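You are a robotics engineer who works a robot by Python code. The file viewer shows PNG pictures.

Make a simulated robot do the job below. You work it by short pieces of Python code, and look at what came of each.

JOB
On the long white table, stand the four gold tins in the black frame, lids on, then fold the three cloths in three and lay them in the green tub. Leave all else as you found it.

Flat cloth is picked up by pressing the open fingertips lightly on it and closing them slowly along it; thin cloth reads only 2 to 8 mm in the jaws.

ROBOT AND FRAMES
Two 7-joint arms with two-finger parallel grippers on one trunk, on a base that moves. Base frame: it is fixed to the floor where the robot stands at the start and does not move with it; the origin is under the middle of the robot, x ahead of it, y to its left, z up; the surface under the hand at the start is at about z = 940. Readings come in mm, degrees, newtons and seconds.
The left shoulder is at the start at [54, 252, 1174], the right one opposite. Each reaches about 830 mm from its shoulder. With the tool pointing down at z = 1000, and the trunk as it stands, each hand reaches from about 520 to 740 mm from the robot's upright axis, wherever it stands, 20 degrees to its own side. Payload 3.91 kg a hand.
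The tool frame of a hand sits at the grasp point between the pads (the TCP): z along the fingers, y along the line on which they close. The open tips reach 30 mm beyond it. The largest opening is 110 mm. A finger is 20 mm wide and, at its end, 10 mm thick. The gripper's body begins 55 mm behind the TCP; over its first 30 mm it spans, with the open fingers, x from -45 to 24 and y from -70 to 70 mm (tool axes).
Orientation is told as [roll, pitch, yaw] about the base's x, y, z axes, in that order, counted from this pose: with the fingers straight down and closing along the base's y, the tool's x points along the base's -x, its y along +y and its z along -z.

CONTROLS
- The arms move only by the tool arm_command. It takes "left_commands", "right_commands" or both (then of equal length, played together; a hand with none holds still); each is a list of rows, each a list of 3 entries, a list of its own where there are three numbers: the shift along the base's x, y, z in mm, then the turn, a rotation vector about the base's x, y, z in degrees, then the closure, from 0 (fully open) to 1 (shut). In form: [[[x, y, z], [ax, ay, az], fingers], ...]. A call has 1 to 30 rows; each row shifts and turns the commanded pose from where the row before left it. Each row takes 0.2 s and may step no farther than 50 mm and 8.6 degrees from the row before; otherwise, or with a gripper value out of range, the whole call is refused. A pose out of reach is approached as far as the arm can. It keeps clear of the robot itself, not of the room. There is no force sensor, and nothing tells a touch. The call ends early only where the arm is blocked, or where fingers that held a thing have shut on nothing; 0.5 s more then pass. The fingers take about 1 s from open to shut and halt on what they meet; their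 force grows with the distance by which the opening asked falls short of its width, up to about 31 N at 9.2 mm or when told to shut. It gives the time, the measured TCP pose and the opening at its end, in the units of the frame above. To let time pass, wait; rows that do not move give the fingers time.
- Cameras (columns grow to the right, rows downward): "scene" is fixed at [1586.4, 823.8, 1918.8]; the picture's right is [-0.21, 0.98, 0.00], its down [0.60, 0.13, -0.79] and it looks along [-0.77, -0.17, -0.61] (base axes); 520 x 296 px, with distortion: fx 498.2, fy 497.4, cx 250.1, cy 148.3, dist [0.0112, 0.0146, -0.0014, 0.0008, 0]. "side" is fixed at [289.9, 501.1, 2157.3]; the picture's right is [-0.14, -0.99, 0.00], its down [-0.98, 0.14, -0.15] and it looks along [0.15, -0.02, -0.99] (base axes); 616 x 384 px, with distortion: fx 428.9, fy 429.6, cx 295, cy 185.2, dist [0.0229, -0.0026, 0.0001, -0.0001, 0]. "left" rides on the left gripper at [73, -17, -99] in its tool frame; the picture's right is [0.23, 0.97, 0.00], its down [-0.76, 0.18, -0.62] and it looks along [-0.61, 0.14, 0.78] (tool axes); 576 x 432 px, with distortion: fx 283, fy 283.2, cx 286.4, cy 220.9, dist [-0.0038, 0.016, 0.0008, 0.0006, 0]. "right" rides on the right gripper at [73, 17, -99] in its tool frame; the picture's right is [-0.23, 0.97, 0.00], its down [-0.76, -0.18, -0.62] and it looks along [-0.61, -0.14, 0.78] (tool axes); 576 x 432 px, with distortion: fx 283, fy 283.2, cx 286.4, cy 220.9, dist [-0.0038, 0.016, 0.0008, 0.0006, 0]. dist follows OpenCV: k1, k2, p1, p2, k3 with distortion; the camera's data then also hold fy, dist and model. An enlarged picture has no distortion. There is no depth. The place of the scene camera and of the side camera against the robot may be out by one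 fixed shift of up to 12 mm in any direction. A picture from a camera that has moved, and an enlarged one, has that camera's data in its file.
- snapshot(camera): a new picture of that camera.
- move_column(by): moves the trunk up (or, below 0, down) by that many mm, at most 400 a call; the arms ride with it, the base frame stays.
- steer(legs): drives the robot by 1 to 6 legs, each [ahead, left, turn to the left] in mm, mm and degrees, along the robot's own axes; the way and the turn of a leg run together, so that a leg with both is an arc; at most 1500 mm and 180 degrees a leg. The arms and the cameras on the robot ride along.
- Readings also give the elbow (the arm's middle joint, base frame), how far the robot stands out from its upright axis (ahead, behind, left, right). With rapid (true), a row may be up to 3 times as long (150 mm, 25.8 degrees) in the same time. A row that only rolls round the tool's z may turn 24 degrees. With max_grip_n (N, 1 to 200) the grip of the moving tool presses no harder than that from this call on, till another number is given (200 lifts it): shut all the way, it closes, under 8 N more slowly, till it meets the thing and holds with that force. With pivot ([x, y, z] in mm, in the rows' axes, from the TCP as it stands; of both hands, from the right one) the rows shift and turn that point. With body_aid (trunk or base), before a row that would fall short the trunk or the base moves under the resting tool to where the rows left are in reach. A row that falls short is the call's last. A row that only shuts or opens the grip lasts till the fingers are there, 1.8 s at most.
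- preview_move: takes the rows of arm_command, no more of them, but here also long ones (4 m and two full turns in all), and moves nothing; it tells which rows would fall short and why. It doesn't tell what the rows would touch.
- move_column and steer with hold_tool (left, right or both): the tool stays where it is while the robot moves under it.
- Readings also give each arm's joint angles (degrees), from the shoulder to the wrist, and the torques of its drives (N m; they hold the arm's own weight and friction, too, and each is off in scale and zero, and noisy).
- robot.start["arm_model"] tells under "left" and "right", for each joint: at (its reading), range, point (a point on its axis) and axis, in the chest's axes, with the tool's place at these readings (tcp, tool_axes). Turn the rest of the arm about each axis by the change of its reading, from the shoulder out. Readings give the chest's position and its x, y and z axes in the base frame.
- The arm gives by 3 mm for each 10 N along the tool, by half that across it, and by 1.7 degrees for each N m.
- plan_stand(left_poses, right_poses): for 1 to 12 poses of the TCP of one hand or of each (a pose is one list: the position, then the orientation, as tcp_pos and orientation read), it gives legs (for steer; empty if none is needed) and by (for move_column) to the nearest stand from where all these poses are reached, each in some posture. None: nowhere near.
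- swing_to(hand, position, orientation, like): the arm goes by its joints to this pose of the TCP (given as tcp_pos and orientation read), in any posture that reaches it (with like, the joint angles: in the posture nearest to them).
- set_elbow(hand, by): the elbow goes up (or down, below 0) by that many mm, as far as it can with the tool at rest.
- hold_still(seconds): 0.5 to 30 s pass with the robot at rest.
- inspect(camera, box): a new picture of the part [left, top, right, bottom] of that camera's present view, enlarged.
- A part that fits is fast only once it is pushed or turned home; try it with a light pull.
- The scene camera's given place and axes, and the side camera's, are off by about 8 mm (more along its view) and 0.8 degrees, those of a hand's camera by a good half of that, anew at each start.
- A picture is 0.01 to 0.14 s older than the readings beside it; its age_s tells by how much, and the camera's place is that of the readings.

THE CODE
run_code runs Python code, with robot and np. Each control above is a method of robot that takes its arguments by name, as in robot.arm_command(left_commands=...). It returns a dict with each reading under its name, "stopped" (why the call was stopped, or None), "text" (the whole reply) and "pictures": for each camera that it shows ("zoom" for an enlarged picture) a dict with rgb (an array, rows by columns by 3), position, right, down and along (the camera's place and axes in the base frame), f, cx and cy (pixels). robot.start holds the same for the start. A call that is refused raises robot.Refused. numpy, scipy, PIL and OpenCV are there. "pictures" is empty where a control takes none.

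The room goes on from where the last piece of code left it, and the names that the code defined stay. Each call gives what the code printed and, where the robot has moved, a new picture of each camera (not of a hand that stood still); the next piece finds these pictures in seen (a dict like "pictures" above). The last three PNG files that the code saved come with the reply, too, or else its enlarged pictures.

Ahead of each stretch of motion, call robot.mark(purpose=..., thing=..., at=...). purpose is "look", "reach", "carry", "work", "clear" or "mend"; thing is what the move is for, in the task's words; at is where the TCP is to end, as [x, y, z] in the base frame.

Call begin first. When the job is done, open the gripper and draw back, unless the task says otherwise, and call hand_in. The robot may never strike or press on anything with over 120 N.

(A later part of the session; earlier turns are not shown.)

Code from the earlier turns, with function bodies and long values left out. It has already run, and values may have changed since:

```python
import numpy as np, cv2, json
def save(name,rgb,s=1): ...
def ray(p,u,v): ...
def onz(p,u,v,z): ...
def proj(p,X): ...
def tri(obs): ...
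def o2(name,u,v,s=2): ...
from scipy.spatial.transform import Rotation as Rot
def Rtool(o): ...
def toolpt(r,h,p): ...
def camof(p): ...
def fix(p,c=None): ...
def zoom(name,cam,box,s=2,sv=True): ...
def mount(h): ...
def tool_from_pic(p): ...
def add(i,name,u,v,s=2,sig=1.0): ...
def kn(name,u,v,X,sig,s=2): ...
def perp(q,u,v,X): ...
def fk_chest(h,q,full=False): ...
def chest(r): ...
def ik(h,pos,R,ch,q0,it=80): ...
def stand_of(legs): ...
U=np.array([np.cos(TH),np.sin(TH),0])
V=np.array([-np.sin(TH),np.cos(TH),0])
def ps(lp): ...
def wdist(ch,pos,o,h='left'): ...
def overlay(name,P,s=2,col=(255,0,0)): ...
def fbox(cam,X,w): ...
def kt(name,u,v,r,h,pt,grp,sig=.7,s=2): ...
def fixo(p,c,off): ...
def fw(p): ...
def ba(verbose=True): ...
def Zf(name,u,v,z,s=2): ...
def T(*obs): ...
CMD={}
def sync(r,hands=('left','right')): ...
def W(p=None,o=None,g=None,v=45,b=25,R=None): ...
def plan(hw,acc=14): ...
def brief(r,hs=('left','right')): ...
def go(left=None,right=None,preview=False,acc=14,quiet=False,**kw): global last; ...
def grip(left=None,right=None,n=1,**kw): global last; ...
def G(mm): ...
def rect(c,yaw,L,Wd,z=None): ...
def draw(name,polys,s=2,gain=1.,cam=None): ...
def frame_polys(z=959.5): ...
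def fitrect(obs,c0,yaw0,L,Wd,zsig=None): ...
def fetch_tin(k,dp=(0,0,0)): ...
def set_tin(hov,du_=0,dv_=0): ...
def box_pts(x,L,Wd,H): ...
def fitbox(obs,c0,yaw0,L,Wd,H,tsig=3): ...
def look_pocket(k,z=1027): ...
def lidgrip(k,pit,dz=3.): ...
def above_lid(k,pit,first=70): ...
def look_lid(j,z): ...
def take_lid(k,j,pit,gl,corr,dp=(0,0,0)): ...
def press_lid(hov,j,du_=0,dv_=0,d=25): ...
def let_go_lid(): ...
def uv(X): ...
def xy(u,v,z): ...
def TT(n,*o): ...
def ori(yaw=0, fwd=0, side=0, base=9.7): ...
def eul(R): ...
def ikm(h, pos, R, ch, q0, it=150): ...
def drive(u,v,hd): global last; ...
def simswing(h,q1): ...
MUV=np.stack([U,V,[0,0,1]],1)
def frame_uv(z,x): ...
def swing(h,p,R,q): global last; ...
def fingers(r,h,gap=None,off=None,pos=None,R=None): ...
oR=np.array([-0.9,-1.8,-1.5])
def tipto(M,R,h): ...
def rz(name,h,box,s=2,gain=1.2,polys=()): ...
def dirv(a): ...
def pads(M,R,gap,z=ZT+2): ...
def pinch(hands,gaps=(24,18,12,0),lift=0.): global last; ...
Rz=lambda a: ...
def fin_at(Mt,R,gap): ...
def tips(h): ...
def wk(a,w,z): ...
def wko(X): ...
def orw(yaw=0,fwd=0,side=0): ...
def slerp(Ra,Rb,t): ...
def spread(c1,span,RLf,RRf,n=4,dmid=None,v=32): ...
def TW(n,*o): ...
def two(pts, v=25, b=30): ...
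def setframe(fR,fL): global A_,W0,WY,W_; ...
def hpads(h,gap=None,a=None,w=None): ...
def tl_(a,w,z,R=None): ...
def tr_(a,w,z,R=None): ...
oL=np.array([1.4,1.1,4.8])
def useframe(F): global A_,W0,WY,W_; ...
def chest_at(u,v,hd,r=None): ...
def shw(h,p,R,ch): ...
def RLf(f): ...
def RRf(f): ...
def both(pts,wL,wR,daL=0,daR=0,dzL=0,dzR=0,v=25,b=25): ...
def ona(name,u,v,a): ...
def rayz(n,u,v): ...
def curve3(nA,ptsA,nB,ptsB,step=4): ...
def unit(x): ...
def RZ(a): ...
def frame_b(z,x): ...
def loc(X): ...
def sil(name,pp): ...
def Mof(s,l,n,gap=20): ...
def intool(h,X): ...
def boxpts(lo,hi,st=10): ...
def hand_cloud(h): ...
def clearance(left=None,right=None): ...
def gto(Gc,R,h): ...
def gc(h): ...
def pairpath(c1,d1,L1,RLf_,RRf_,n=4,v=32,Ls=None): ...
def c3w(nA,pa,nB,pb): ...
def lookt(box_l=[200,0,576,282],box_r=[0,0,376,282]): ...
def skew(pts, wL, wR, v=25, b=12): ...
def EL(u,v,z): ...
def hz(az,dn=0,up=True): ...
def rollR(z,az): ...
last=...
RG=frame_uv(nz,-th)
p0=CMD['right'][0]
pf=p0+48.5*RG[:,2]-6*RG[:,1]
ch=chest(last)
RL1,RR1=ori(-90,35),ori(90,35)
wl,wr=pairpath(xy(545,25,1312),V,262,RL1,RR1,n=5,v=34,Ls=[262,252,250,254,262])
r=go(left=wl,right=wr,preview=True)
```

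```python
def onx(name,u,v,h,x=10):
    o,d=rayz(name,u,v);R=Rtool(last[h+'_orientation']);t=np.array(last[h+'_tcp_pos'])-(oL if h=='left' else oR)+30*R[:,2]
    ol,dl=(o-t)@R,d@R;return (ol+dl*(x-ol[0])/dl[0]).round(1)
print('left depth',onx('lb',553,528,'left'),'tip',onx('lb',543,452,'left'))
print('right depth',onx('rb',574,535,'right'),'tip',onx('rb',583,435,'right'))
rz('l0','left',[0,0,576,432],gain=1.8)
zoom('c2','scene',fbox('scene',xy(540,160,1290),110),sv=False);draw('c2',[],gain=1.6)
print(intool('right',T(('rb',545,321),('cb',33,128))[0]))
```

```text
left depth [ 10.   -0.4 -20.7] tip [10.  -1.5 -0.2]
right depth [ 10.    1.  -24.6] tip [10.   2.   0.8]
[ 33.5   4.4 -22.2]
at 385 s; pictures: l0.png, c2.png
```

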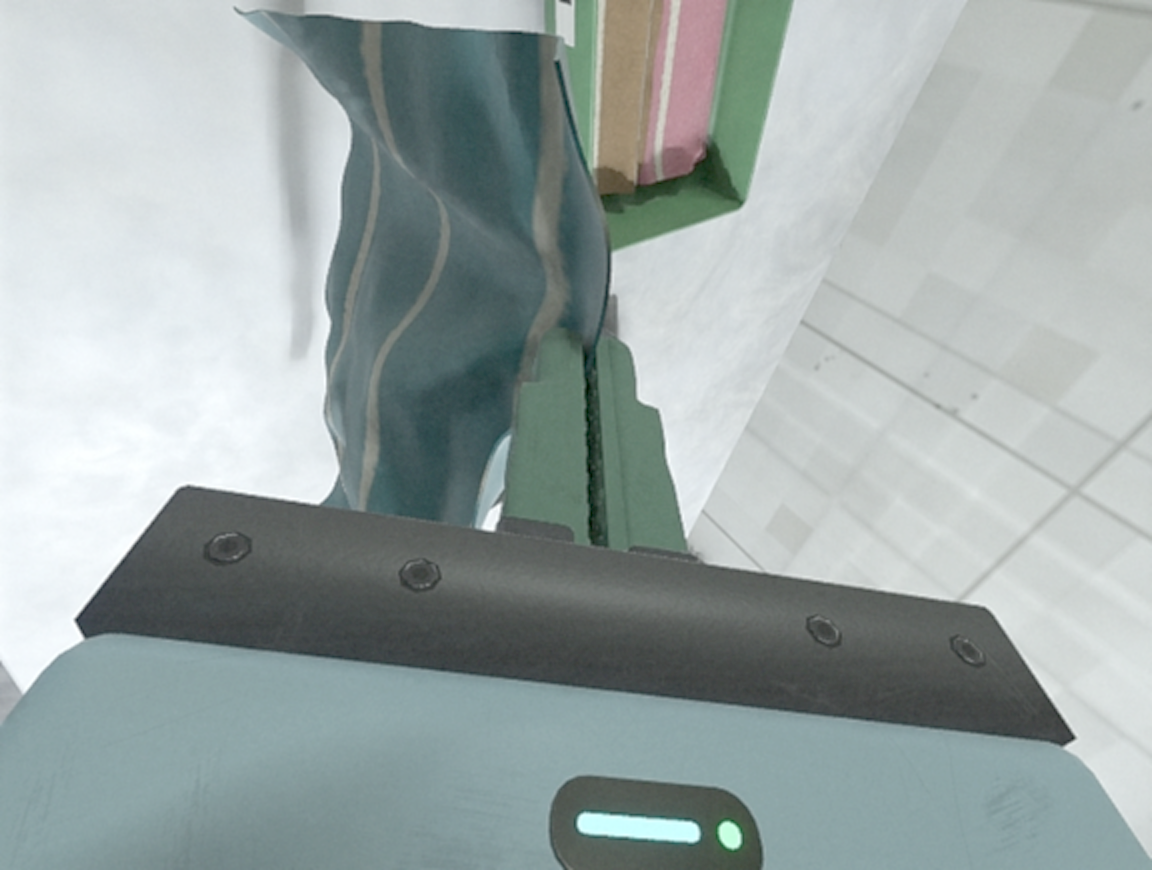

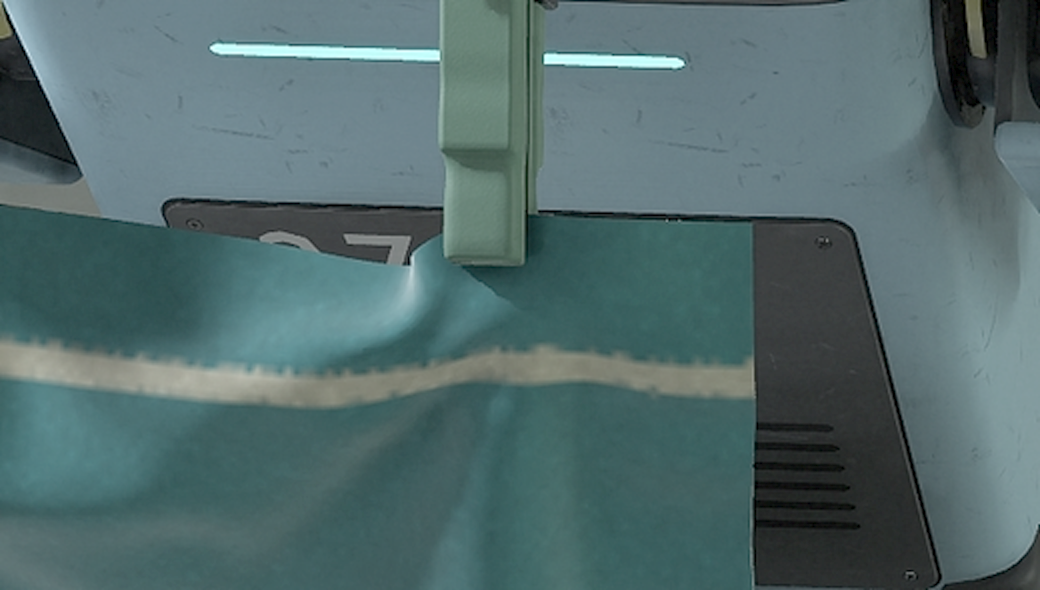

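```python
wl,wr=[W(CMD['left'][0]+28*V,v=10)],[W(CMD['right'][0]-28*V,v=10)]
robot.mark(purpose='work',thing='teal cloth',at=wl[-1]['p'].tolist())
last=robot.arm_command(left_commands=[[[0,0,0],[0,0,0],1.0]],max_grip_n=2)
go(left=wl,right=wr)
print(np.linalg.norm(gc('left')-gc('right')))
zoom('cb','scene',fbox('scene',xy(540,25,1180),300),sv=False);draw('cb',[],gain=1.6)
zoom('c2','scene',fbox('scene',xy(540,180,1290),110),sv=False);draw('c2',[],gain=1.6)
rz('lb','left',[150,40,450,280],gain=1.8)
```

```text
3 rows
t 386.6 stopped None chest [31.1, 31.2, 1182.6]
  left [495.2, 270.0, 1334.8] [35.2, -0.2, -80.3] gap 2.1 err [-1.1 -2.4  1.6] q [153.2, 32.3, -89.8, 90.4, 94.4, -93.0, -31.5] elb [207.2, 470.0, 1366.9]
  right [544.8, -43.9, 1327.6] [-35.0, -0.1, 100.0] gap 1.8 err [-2.8  0.1  0.7] q [147.3, 32.5, -82.1, 91.9, 90.0, -97.2, -31.0] elb [354.9, -327.0, 1346.0]
317.99999999999994
at 388 s; pictures: scene, right, left, side, cb.png, c2.png, lb.png
```

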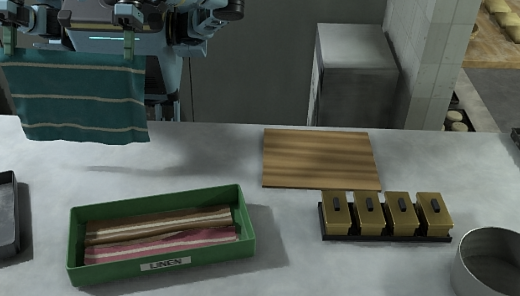

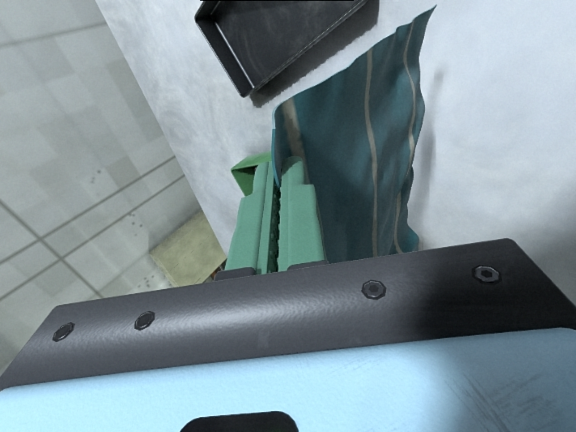

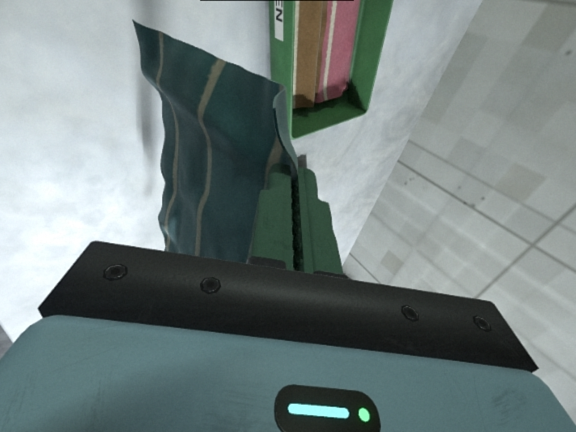

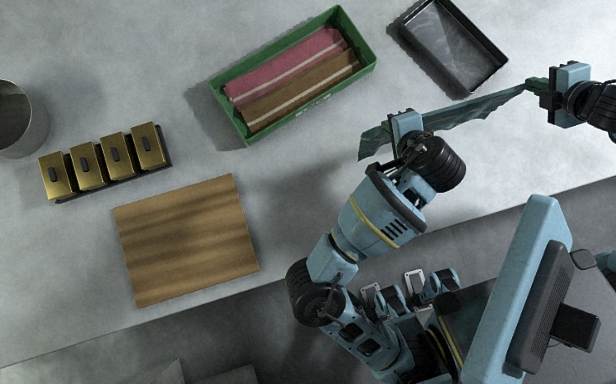

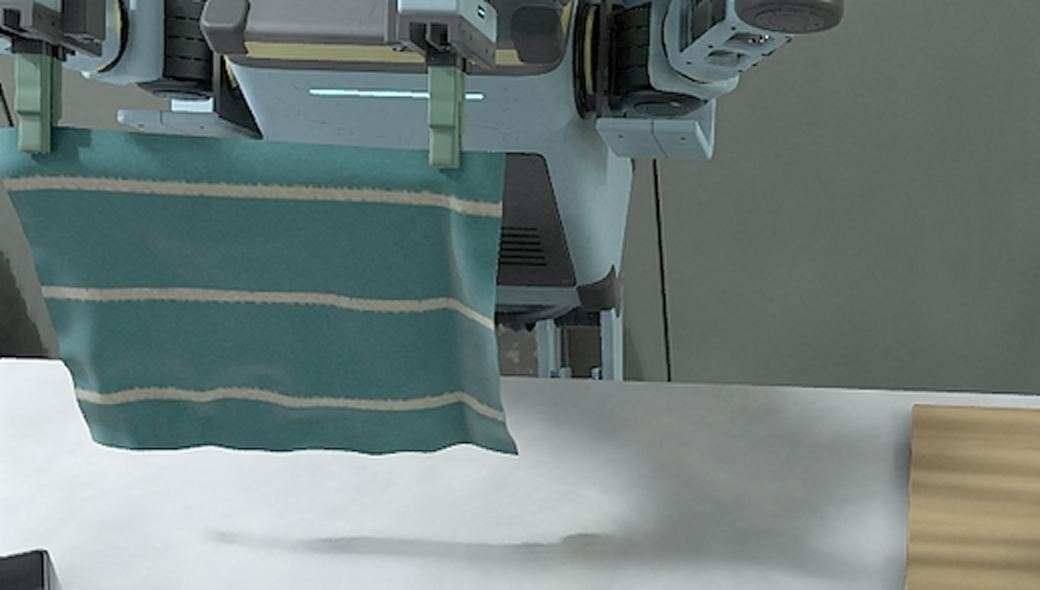

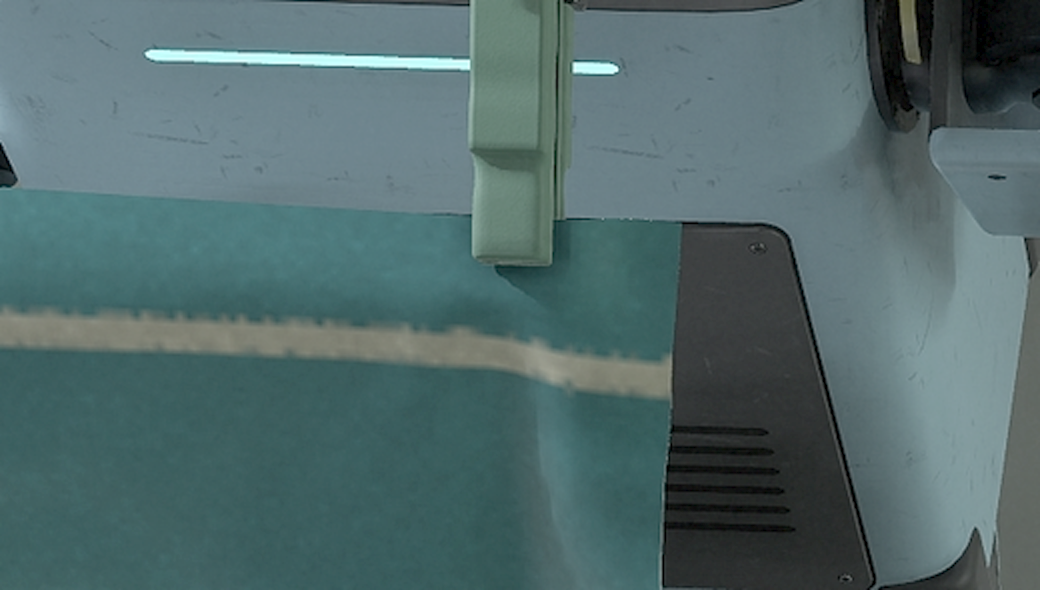

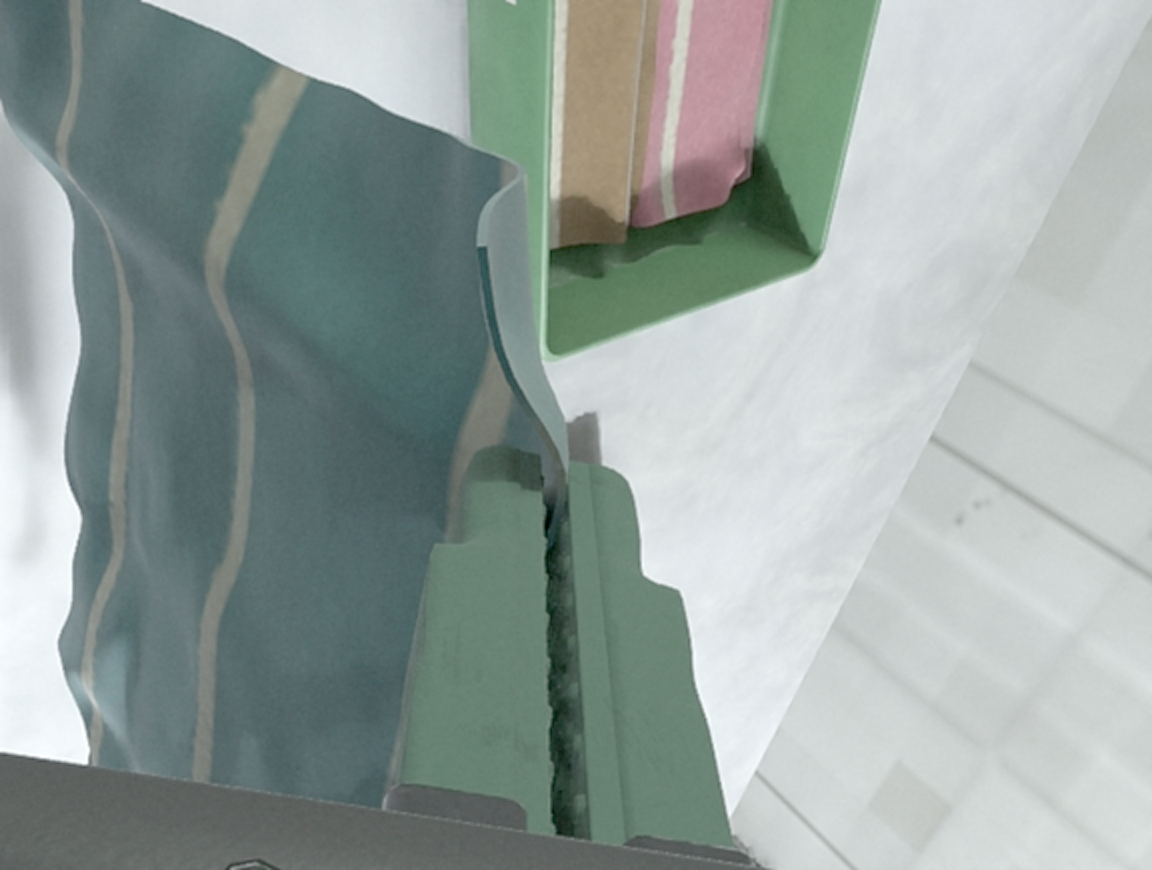

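```python
print(intool('left',T(('lb',482,247),('c2',681,224))[0]))
p1=CMD['left'][0]+14*V
robot.mark(purpose='work',thing='teal cloth',at=p1.tolist())
go(left=[W(p1,v=8)])
last=robot.arm_command(left_commands=[[[0,0,0],[0,0,0],1.0]],max_grip_n=200)
go(left=[W(CMD['left'][0]-7*V,v=8)])
print(np.linalg.norm(gc('left')-gc('right')),uv(tips('left')),uv(tips('right')))
zoom('cb','scene',fbox('scene',xy(540,25,1180),300),sv=False);draw('cb',[],gain=1.6)
rz('lb','left',[0,0,576,432],gain=1.8);rz('rb','right',[0,0,576,432],gain=1.8)
```

```text
[ 41.1 -16.5 -14.4]
2 rows
t 389.2 stopped None chest [31.2, 31.2, 1182.6]
  left [493.4, 283.8, 1334.1] [35.2, -0.1, -80.3] gap 2.1 err [-0.5 -2.4  0.9] q [152.9, 34.2, -89.6, 91.0, 94.1, -93.2, -32.7] elb [202.2, 479.1, 1363.1]
1 rows
t 390.9 stopped None chest [31.3, 30.9, 1182.6]
  left [494.2, 278.2, 1333.6] [35.1, 0.1, -80.2] gap 1.8 err [-0.9 -1.1  0.4] q [152.8, 33.4, -89.5, 90.9, 94.0, -93.4, -32.2] elb [204.0, 476.0, 1364.1]
324.9999999999999 [ 550.7  191.  1303.8] [ 550.7 -134.  1303.8]
at 392 s; pictures: scene, left, side, cb.png, lb.png, rb.png
```

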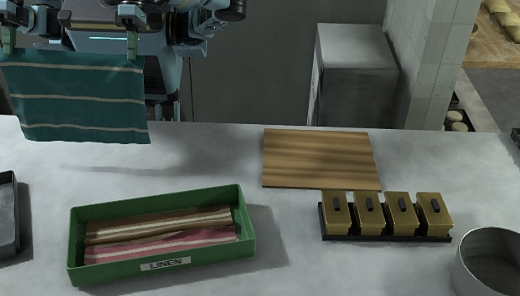

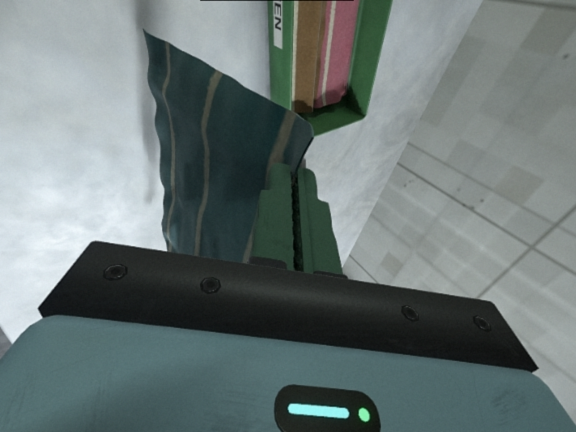

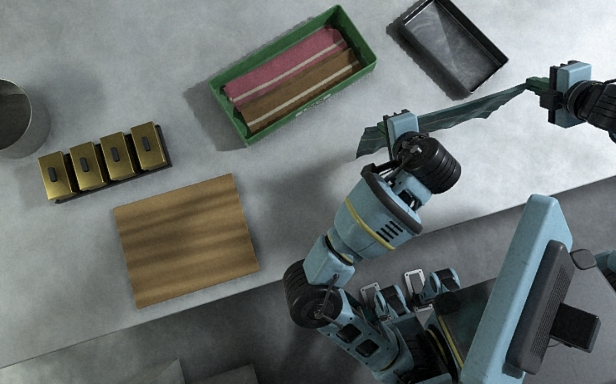

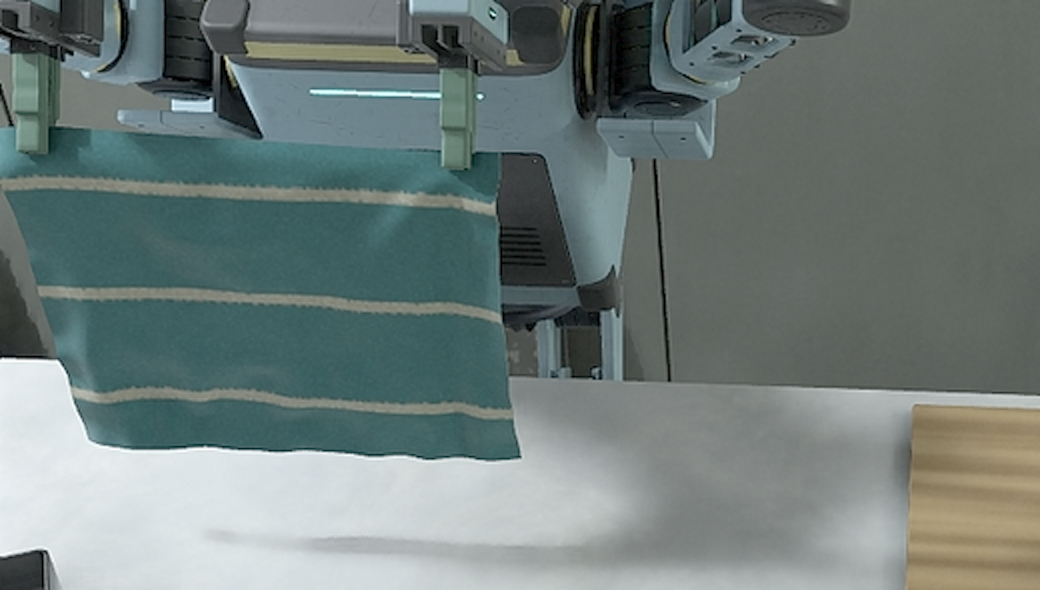

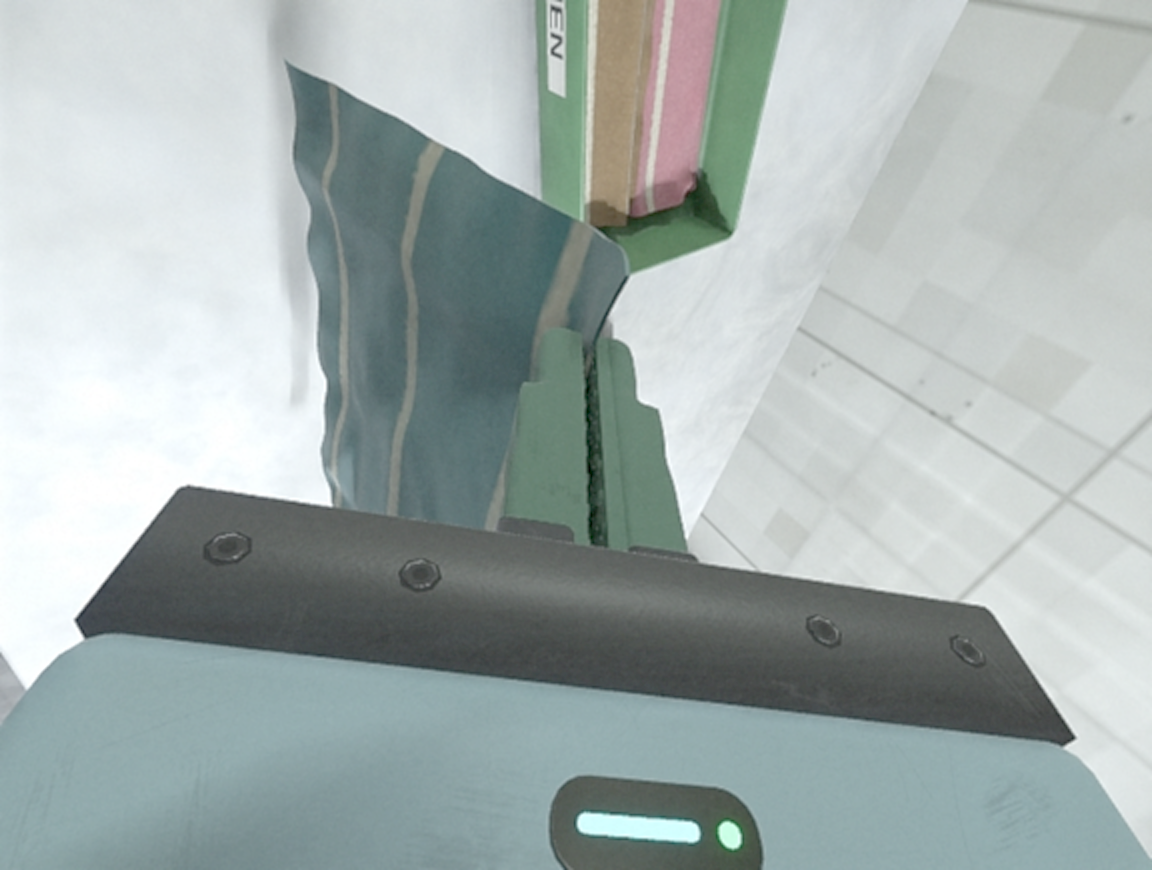

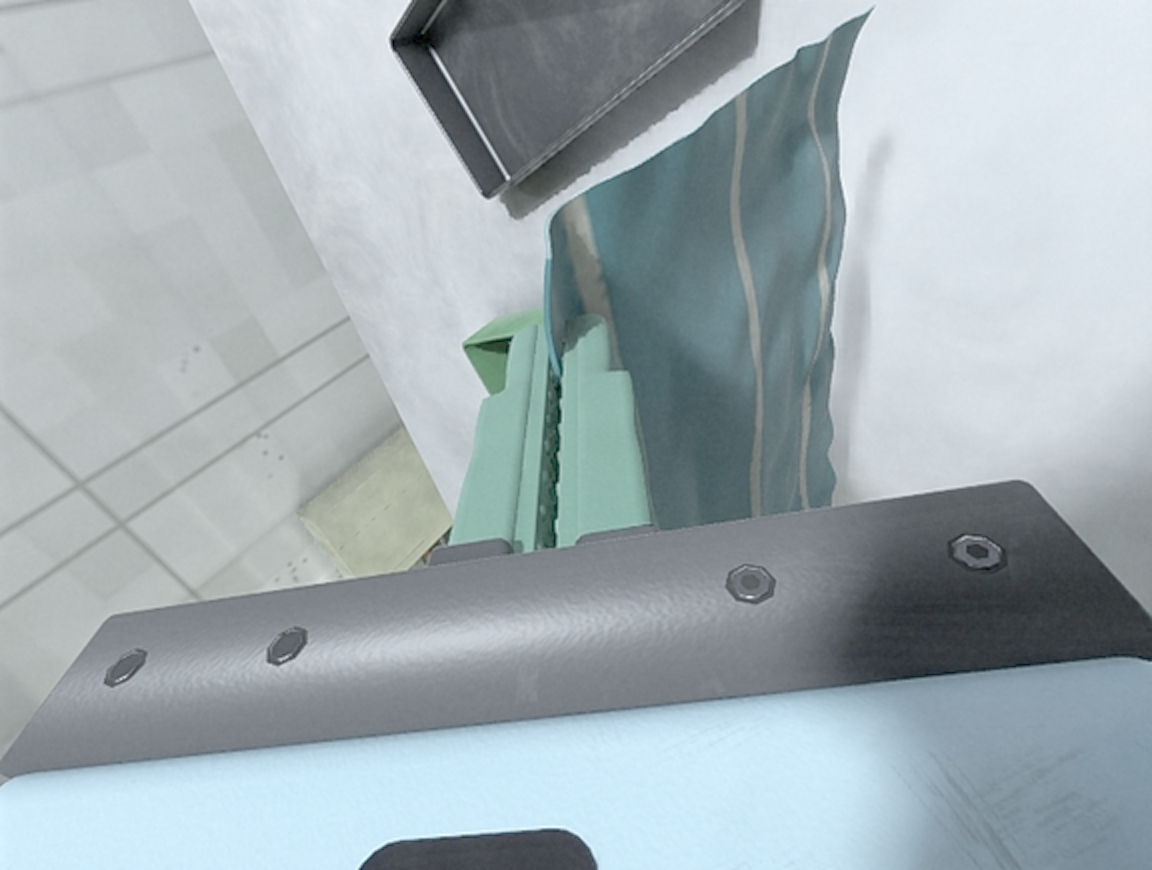

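```python
D=TT('lower left',('lb',286,62),('cb',521,458))
Cc=TT('lower right',('rb',874,9),('cb',91,441))
A=TT('top left',('lb',627,278),('cb',500,154));print(intool('left',A))
print('len lower',np.linalg.norm(D-Cc),'side L',np.linalg.norm(A-D))
print('gaps',last['left_finger_gap'],last['right_finger_gap'])
print(onx('lb',591,362,'left'),onx('rb',558,375,'right'))
zoom('sb','side',fbox('side',wk(0,0,970),210),sv=False);draw('sb',[np.array([wk(a,w,950) for a,w in [(-50,195),(47,195),(47,-195),(-50,-195)]])],gain=1.5)
zoom('c3','scene',fbox('scene',wk(0,0,970),210),sv=False);draw('c3',[np.array([wk(a,w,950) for a,w in [(-50,195),(47,195),(47,-195),(-50,-195)]])],gain=1.6)
```

```text
lower left [ 505.7  296.  1027.4] uv [ 548.4  206.6 1027.4] [2.0, 2.0]
lower right [ 565.8  -72.2 1028.6] uv [ 545.5 -166.5 1028.6] [0.2, 0.2]
top left [ 499.3  311.  1316.3] uv [ 544.5  222.5 1316.3] [1.5, 1.5]
[ 32.3   2.7 -12.7]
len lower 373.02473361373484 side L 289.3023402942815
gaps 1.8 1.8
[ 10.    0.1 -15.6] [ 10.    0.4 -24.3]
at 392 s; pictures: sb.png, c3.png
```

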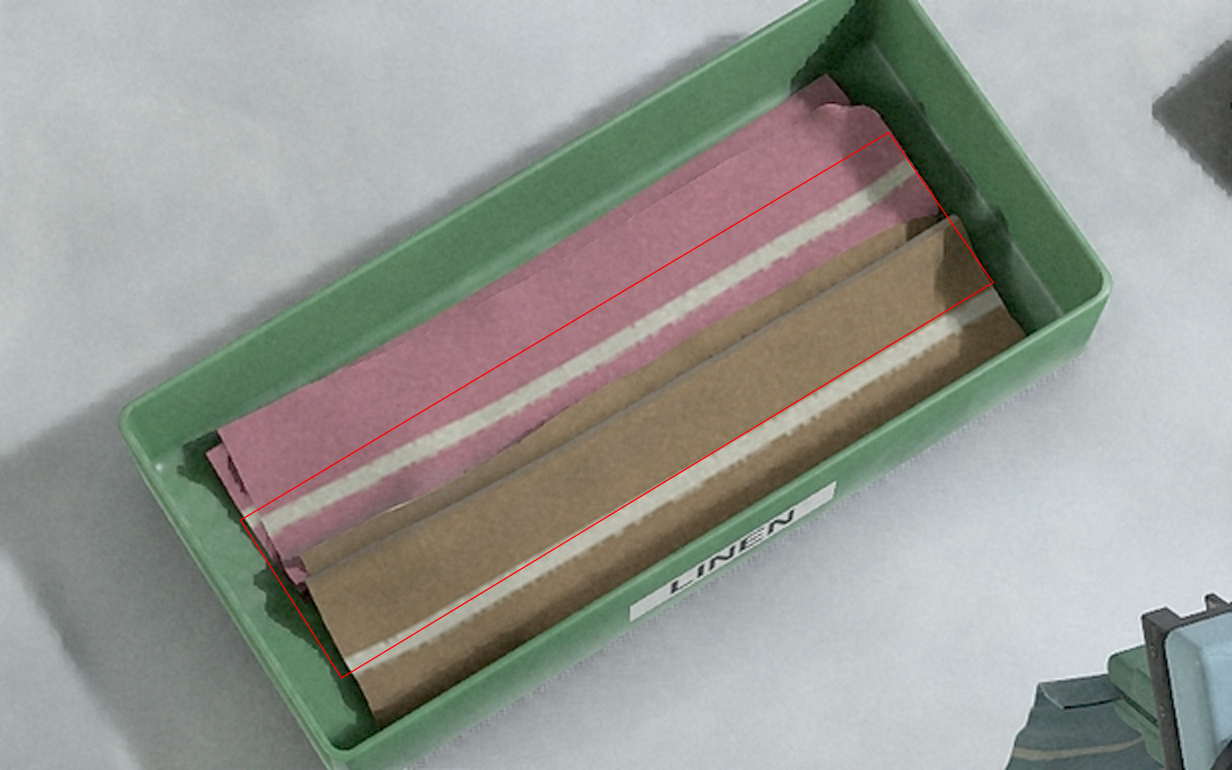

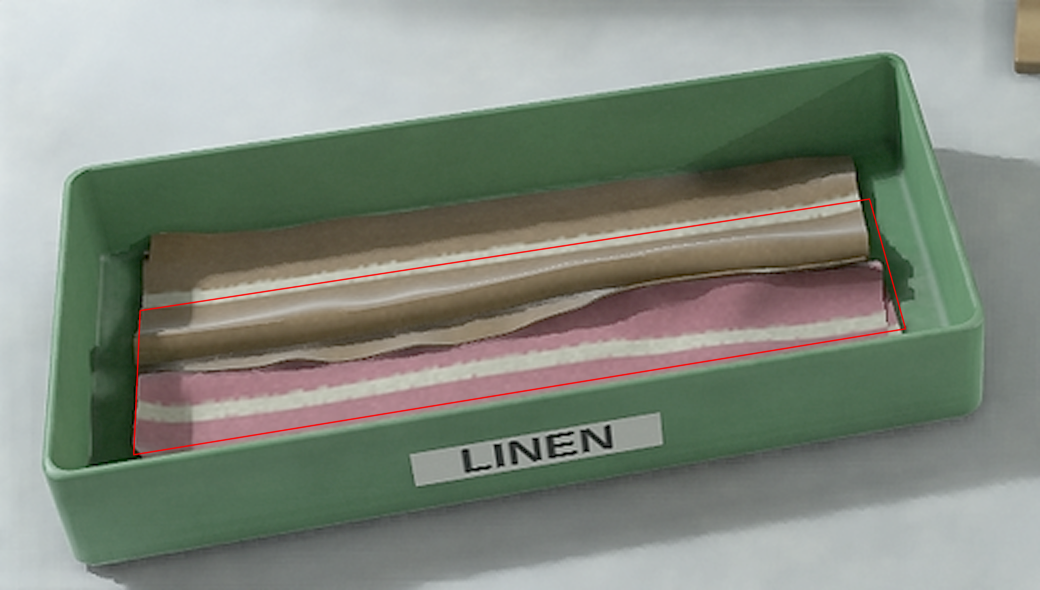

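```python
cht=chest_at(135,115,24.6)
for a,z,t in [(52,1298,46),(64,1266,47),(54,1251,44),(-12,1219,32),(38,1050,26),(-35,974,12)]:
    print(a,z,t,shw('left',tipto(wk(a,163,z),RLf(t),'left'),RLf(t),cht),shw('right',tipto(wk(a,-162,z),RRf(t),'right'),RRf(t),cht))
robot.mark(purpose='carry',thing='teal cloth',at=tipto(wk(-84,-162,1304),RRf(35),'right').tolist())
drive(135,115,24.6)
print(wko(tips('left')),wko(tips('right')))
lookt([100,0,476,282],[150,0,526,282])
```

```text
52 1298 46 ([138, -4, -75, 11, 69, -72, -75], np.float64(2.7), [350, 462, 1320]) ([135, 5, -73, 25, 67, -75, -70], np.float64(0.0), [545, 57, 1309])
64 1266 47 ([133, 0, -76, 20, 68, -70, -69], np.float64(0.0), [351, 490, 1299]) ([131, 8, -74, 31, 65, -72, -66], np.float64(0.0), [560, 45, 1288])
54 1251 44 ([132, 4, -77, 27, 69, -73, -66], np.float64(0.0), [347, 509, 1292]) ([131, 9, -75, 35, 67, -75, -64], np.float64(0.0), [565, 35, 1283])
-12 1219 32 ([134, 14, -84, 49, 80, -85, -55], np.float64(0.0), [318, 560, 1295]) ([133, 18, -84, 53, 79, -85, -55], np.float64(0.0), [576, -13, 1289])
38 1050 26 ([118, 5, -83, 29, 75, -75, -65], np.float64(0.0), [361, 523, 1210]) ([117, 10, -82, 36, 74, -75, -64], np.float64(0.0), [581, 40, 1203])
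-35 974 12 ([114, 14, -89, 49, 84, -82, -55], np.float64(0.0), [338, 570, 1185]) ([114, 18, -89, 52, 83, -82, -55], np.float64(0.0), [594, -2, 1180])
[np.float64(144.90639310208522), np.float64(70.95190328353894), 15.100000000000001] [118.1, 134.7, 24.5] None
t 393.6 stopped None chest [145.8, 148.7, 1182.5]
  left [528.9, 507.6, 1334.4] [35.2, 0.1, -65.2] gap 1.8 err [0. 0. 0.] q [152.9, 33.3, -89.5, 90.7, 94.0, -93.4, -32.3] elb [199.0, 623.1, 1365.0]
  right [662.4, 208.6, 1327.7] [-35.0, 0.0, 114.7] gap 1.8 err [0. 0. 0.] q [147.3, 32.6, -82.2, 91.9, 89.9, -97.4, -30.9] elb [551.0, -113.0, 1345.9]
[-184.3  179.  1305.1] [-184.2 -146.8 1304.6]
at 397 s; pictures: scene, right, left, side, cb.png, lb.png, rb.png
```

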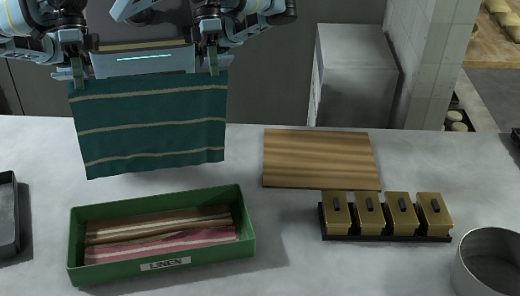

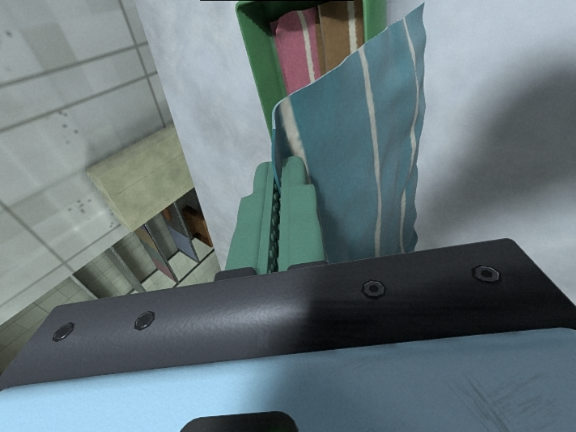

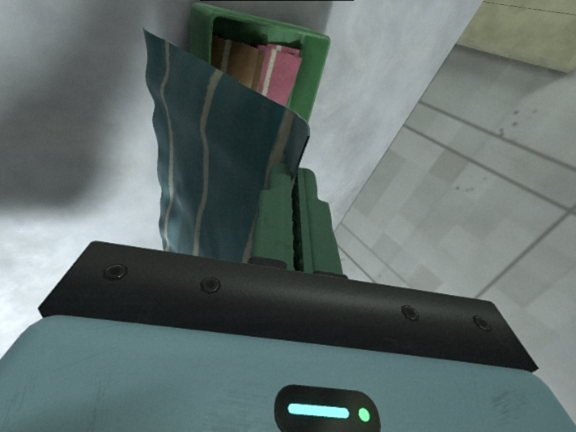

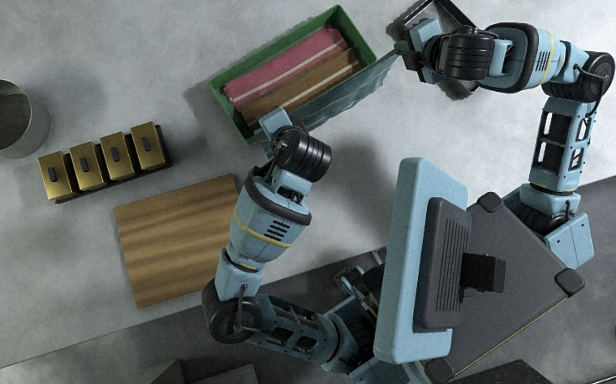

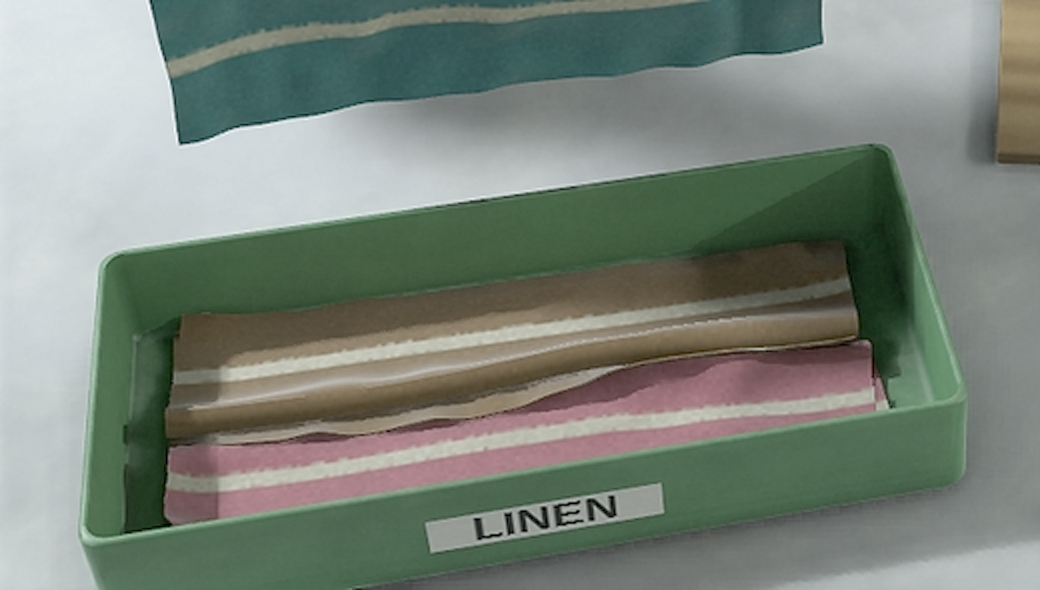

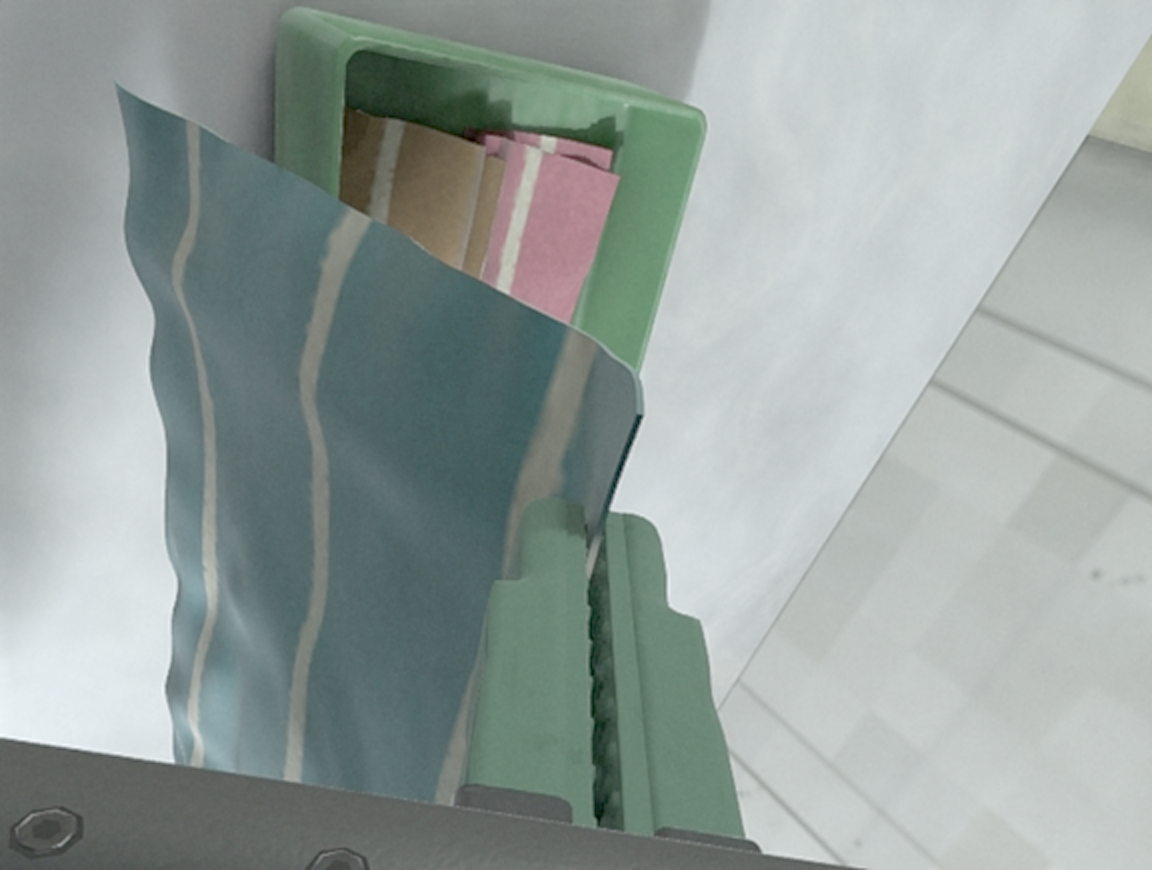

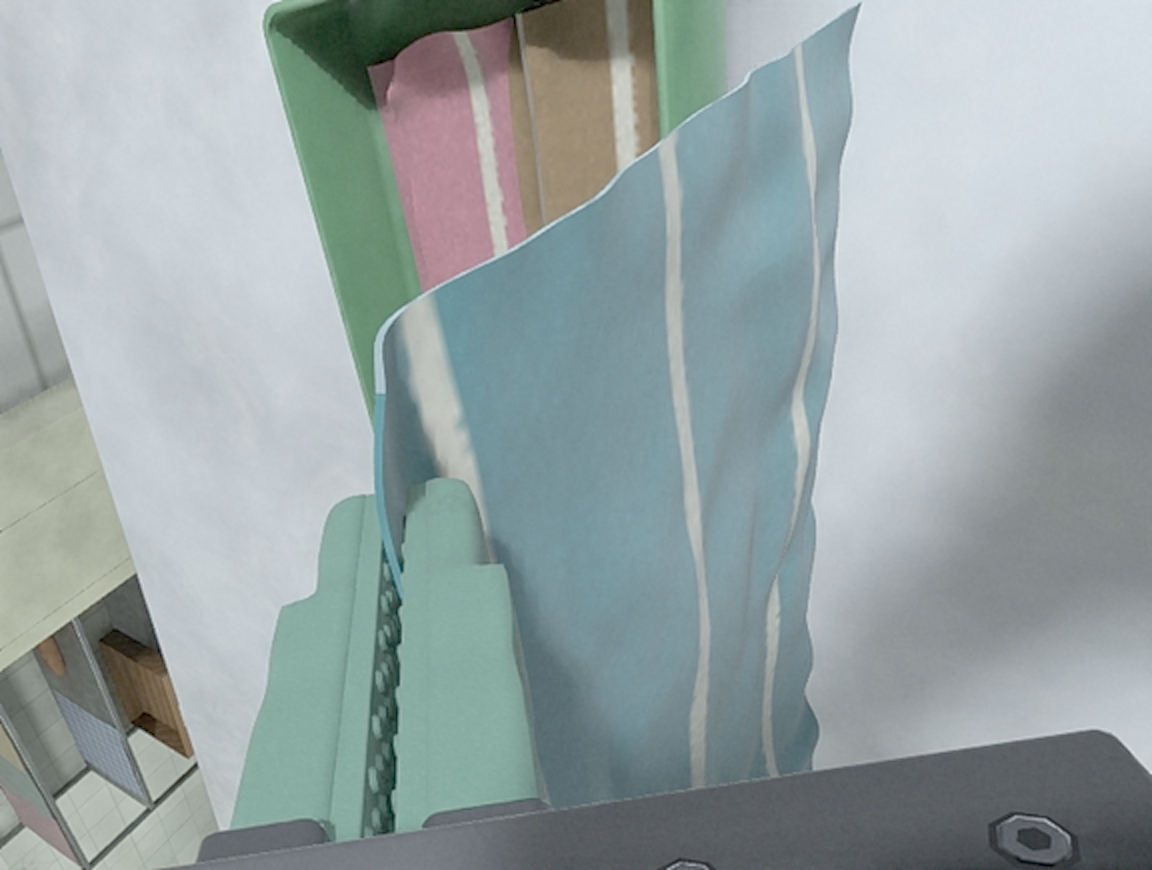

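```python
wL,wR=164,-161
P1=[(-70,1306,38,28),(30,1290,48,20),(68,1257,52,13),(66,1237,51,11),(-4,1207,38,15),(-42,1177,28,14),(-58,1143,22,11)]
wl,wr=both(P1,wL,wR,b=12)
ch=chest(last)
for a_,b_ in zip(wl,wr): print(shw('left',a_['p'],a_['R'],ch),shw('right',b_['p'],b_['R'],ch))
r=go(left=wl,right=wr,preview=True);clearance(wl,wr)
```

```text
([142, 20, -82, 64, 80, -91, -47], np.float64(0.0), [277, 582, 1335]) ([141, 24, -82, 67, 80, -90, -48], np.float64(0.0), [563, -56, 1329])
([134, 11, -75, 44, 65, -77, -58], np.float64(0.0), [324, 545, 1300]) ([132, 15, -74, 48, 64, -77, -58], np.float64(0.0), [571, 2, 1292])
([129, 9, -76, 38, 61, -68, -59], np.float64(0.0), [338, 537, 1277]) ([128, 13, -74, 43, 60, -69, -59], np.float64(0.0), [574, 18, 1269])
([128, 10, -77, 42, 61, -68, -57], np.float64(0.0), [336, 547, 1268]) ([126, 14, -75, 46, 60, -69, -57], np.float64(0.0), [579, 10, 1259])
([130, 18, -82, 58, 73, -81, -50], np.float64(0.0), [309, 581, 1277]) ([129, 21, -82, 61, 72, -81, -50], np.float64(0.0), [584, -31, 1271])
([132, 20, -88, 62, 83, -86, -48], np.float64(0.0), [301, 589, 1283]) ([131, 23, -87, 65, 83, -86, -48], np.float64(0.0), [583, -42, 1278])
([131, 20, -90, 63, 88, -87, -47], np.float64(0.0), [300, 592, 1276]) ([130, 24, -90, 66, 87, -87, -48], np.float64(0.0), [586, -45, 1271])
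29 rows: every row is in reach
clear [227, 227, 227, 226, 226, 226, 226, 226, 226, 226, 226, 226, 226, 226, 226, 226, 226, 226, 226, 226, 226, 226, 226, 226, 226, 226, 226, 226, 226, 226] 
zmin 1135 grip dist [325, 325, 325, 325, 325, 325, 325, 325, 324, 325, 325, 324, 324, 324, 324, 324, 324, 325, 324, 324, 324, 324, 325, 324, 325, 324, 325, 325, 325, 325]
at 397 s; pictures: scene, side
```

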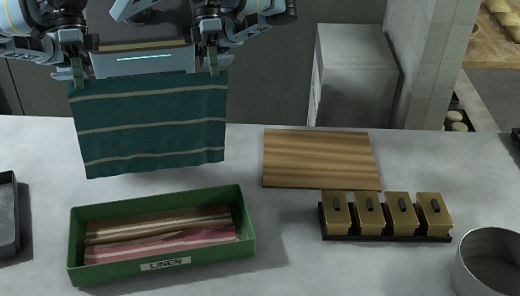

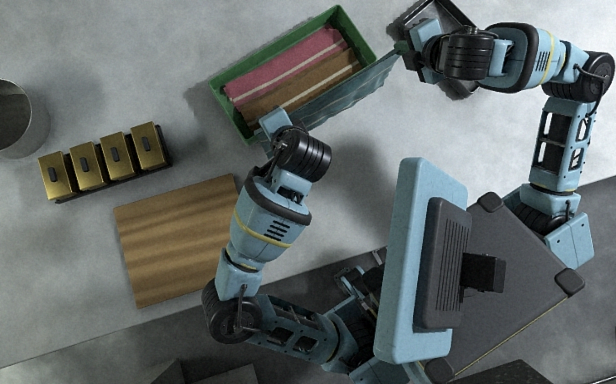

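```python
robot.mark(purpose='work',thing='teal cloth',at=wr[-1]['p'].tolist())
go(left=wl,right=wr)
lookt()
```

```text
29 rows
t 403.9 stopped None chest [146.5, 149.3, 1181.6]
  left [656.3, 550.4, 1175.4] [21.9, 0.0, -65.5] gap 1.8 err [ 0.9  1.3 -0.2] q [133.7, 20.2, -95.0, 62.9, 91.5, -84.7, -47.3] elb [298.1, 591.1, 1286.0]
  right [788.8, 252.1, 1168.9] [-22.2, -0.2, 114.7] gap 1.8 err [ 0.3  1.3 -0.4] q [129.3, 23.8, -87.5, 66.3, 85.3, -87.8, -47.7] elb [588.0, -44.2, 1263.9]
at 404 s; pictures: scene, right, left, side, cb.png, lb.png, rb.png
```

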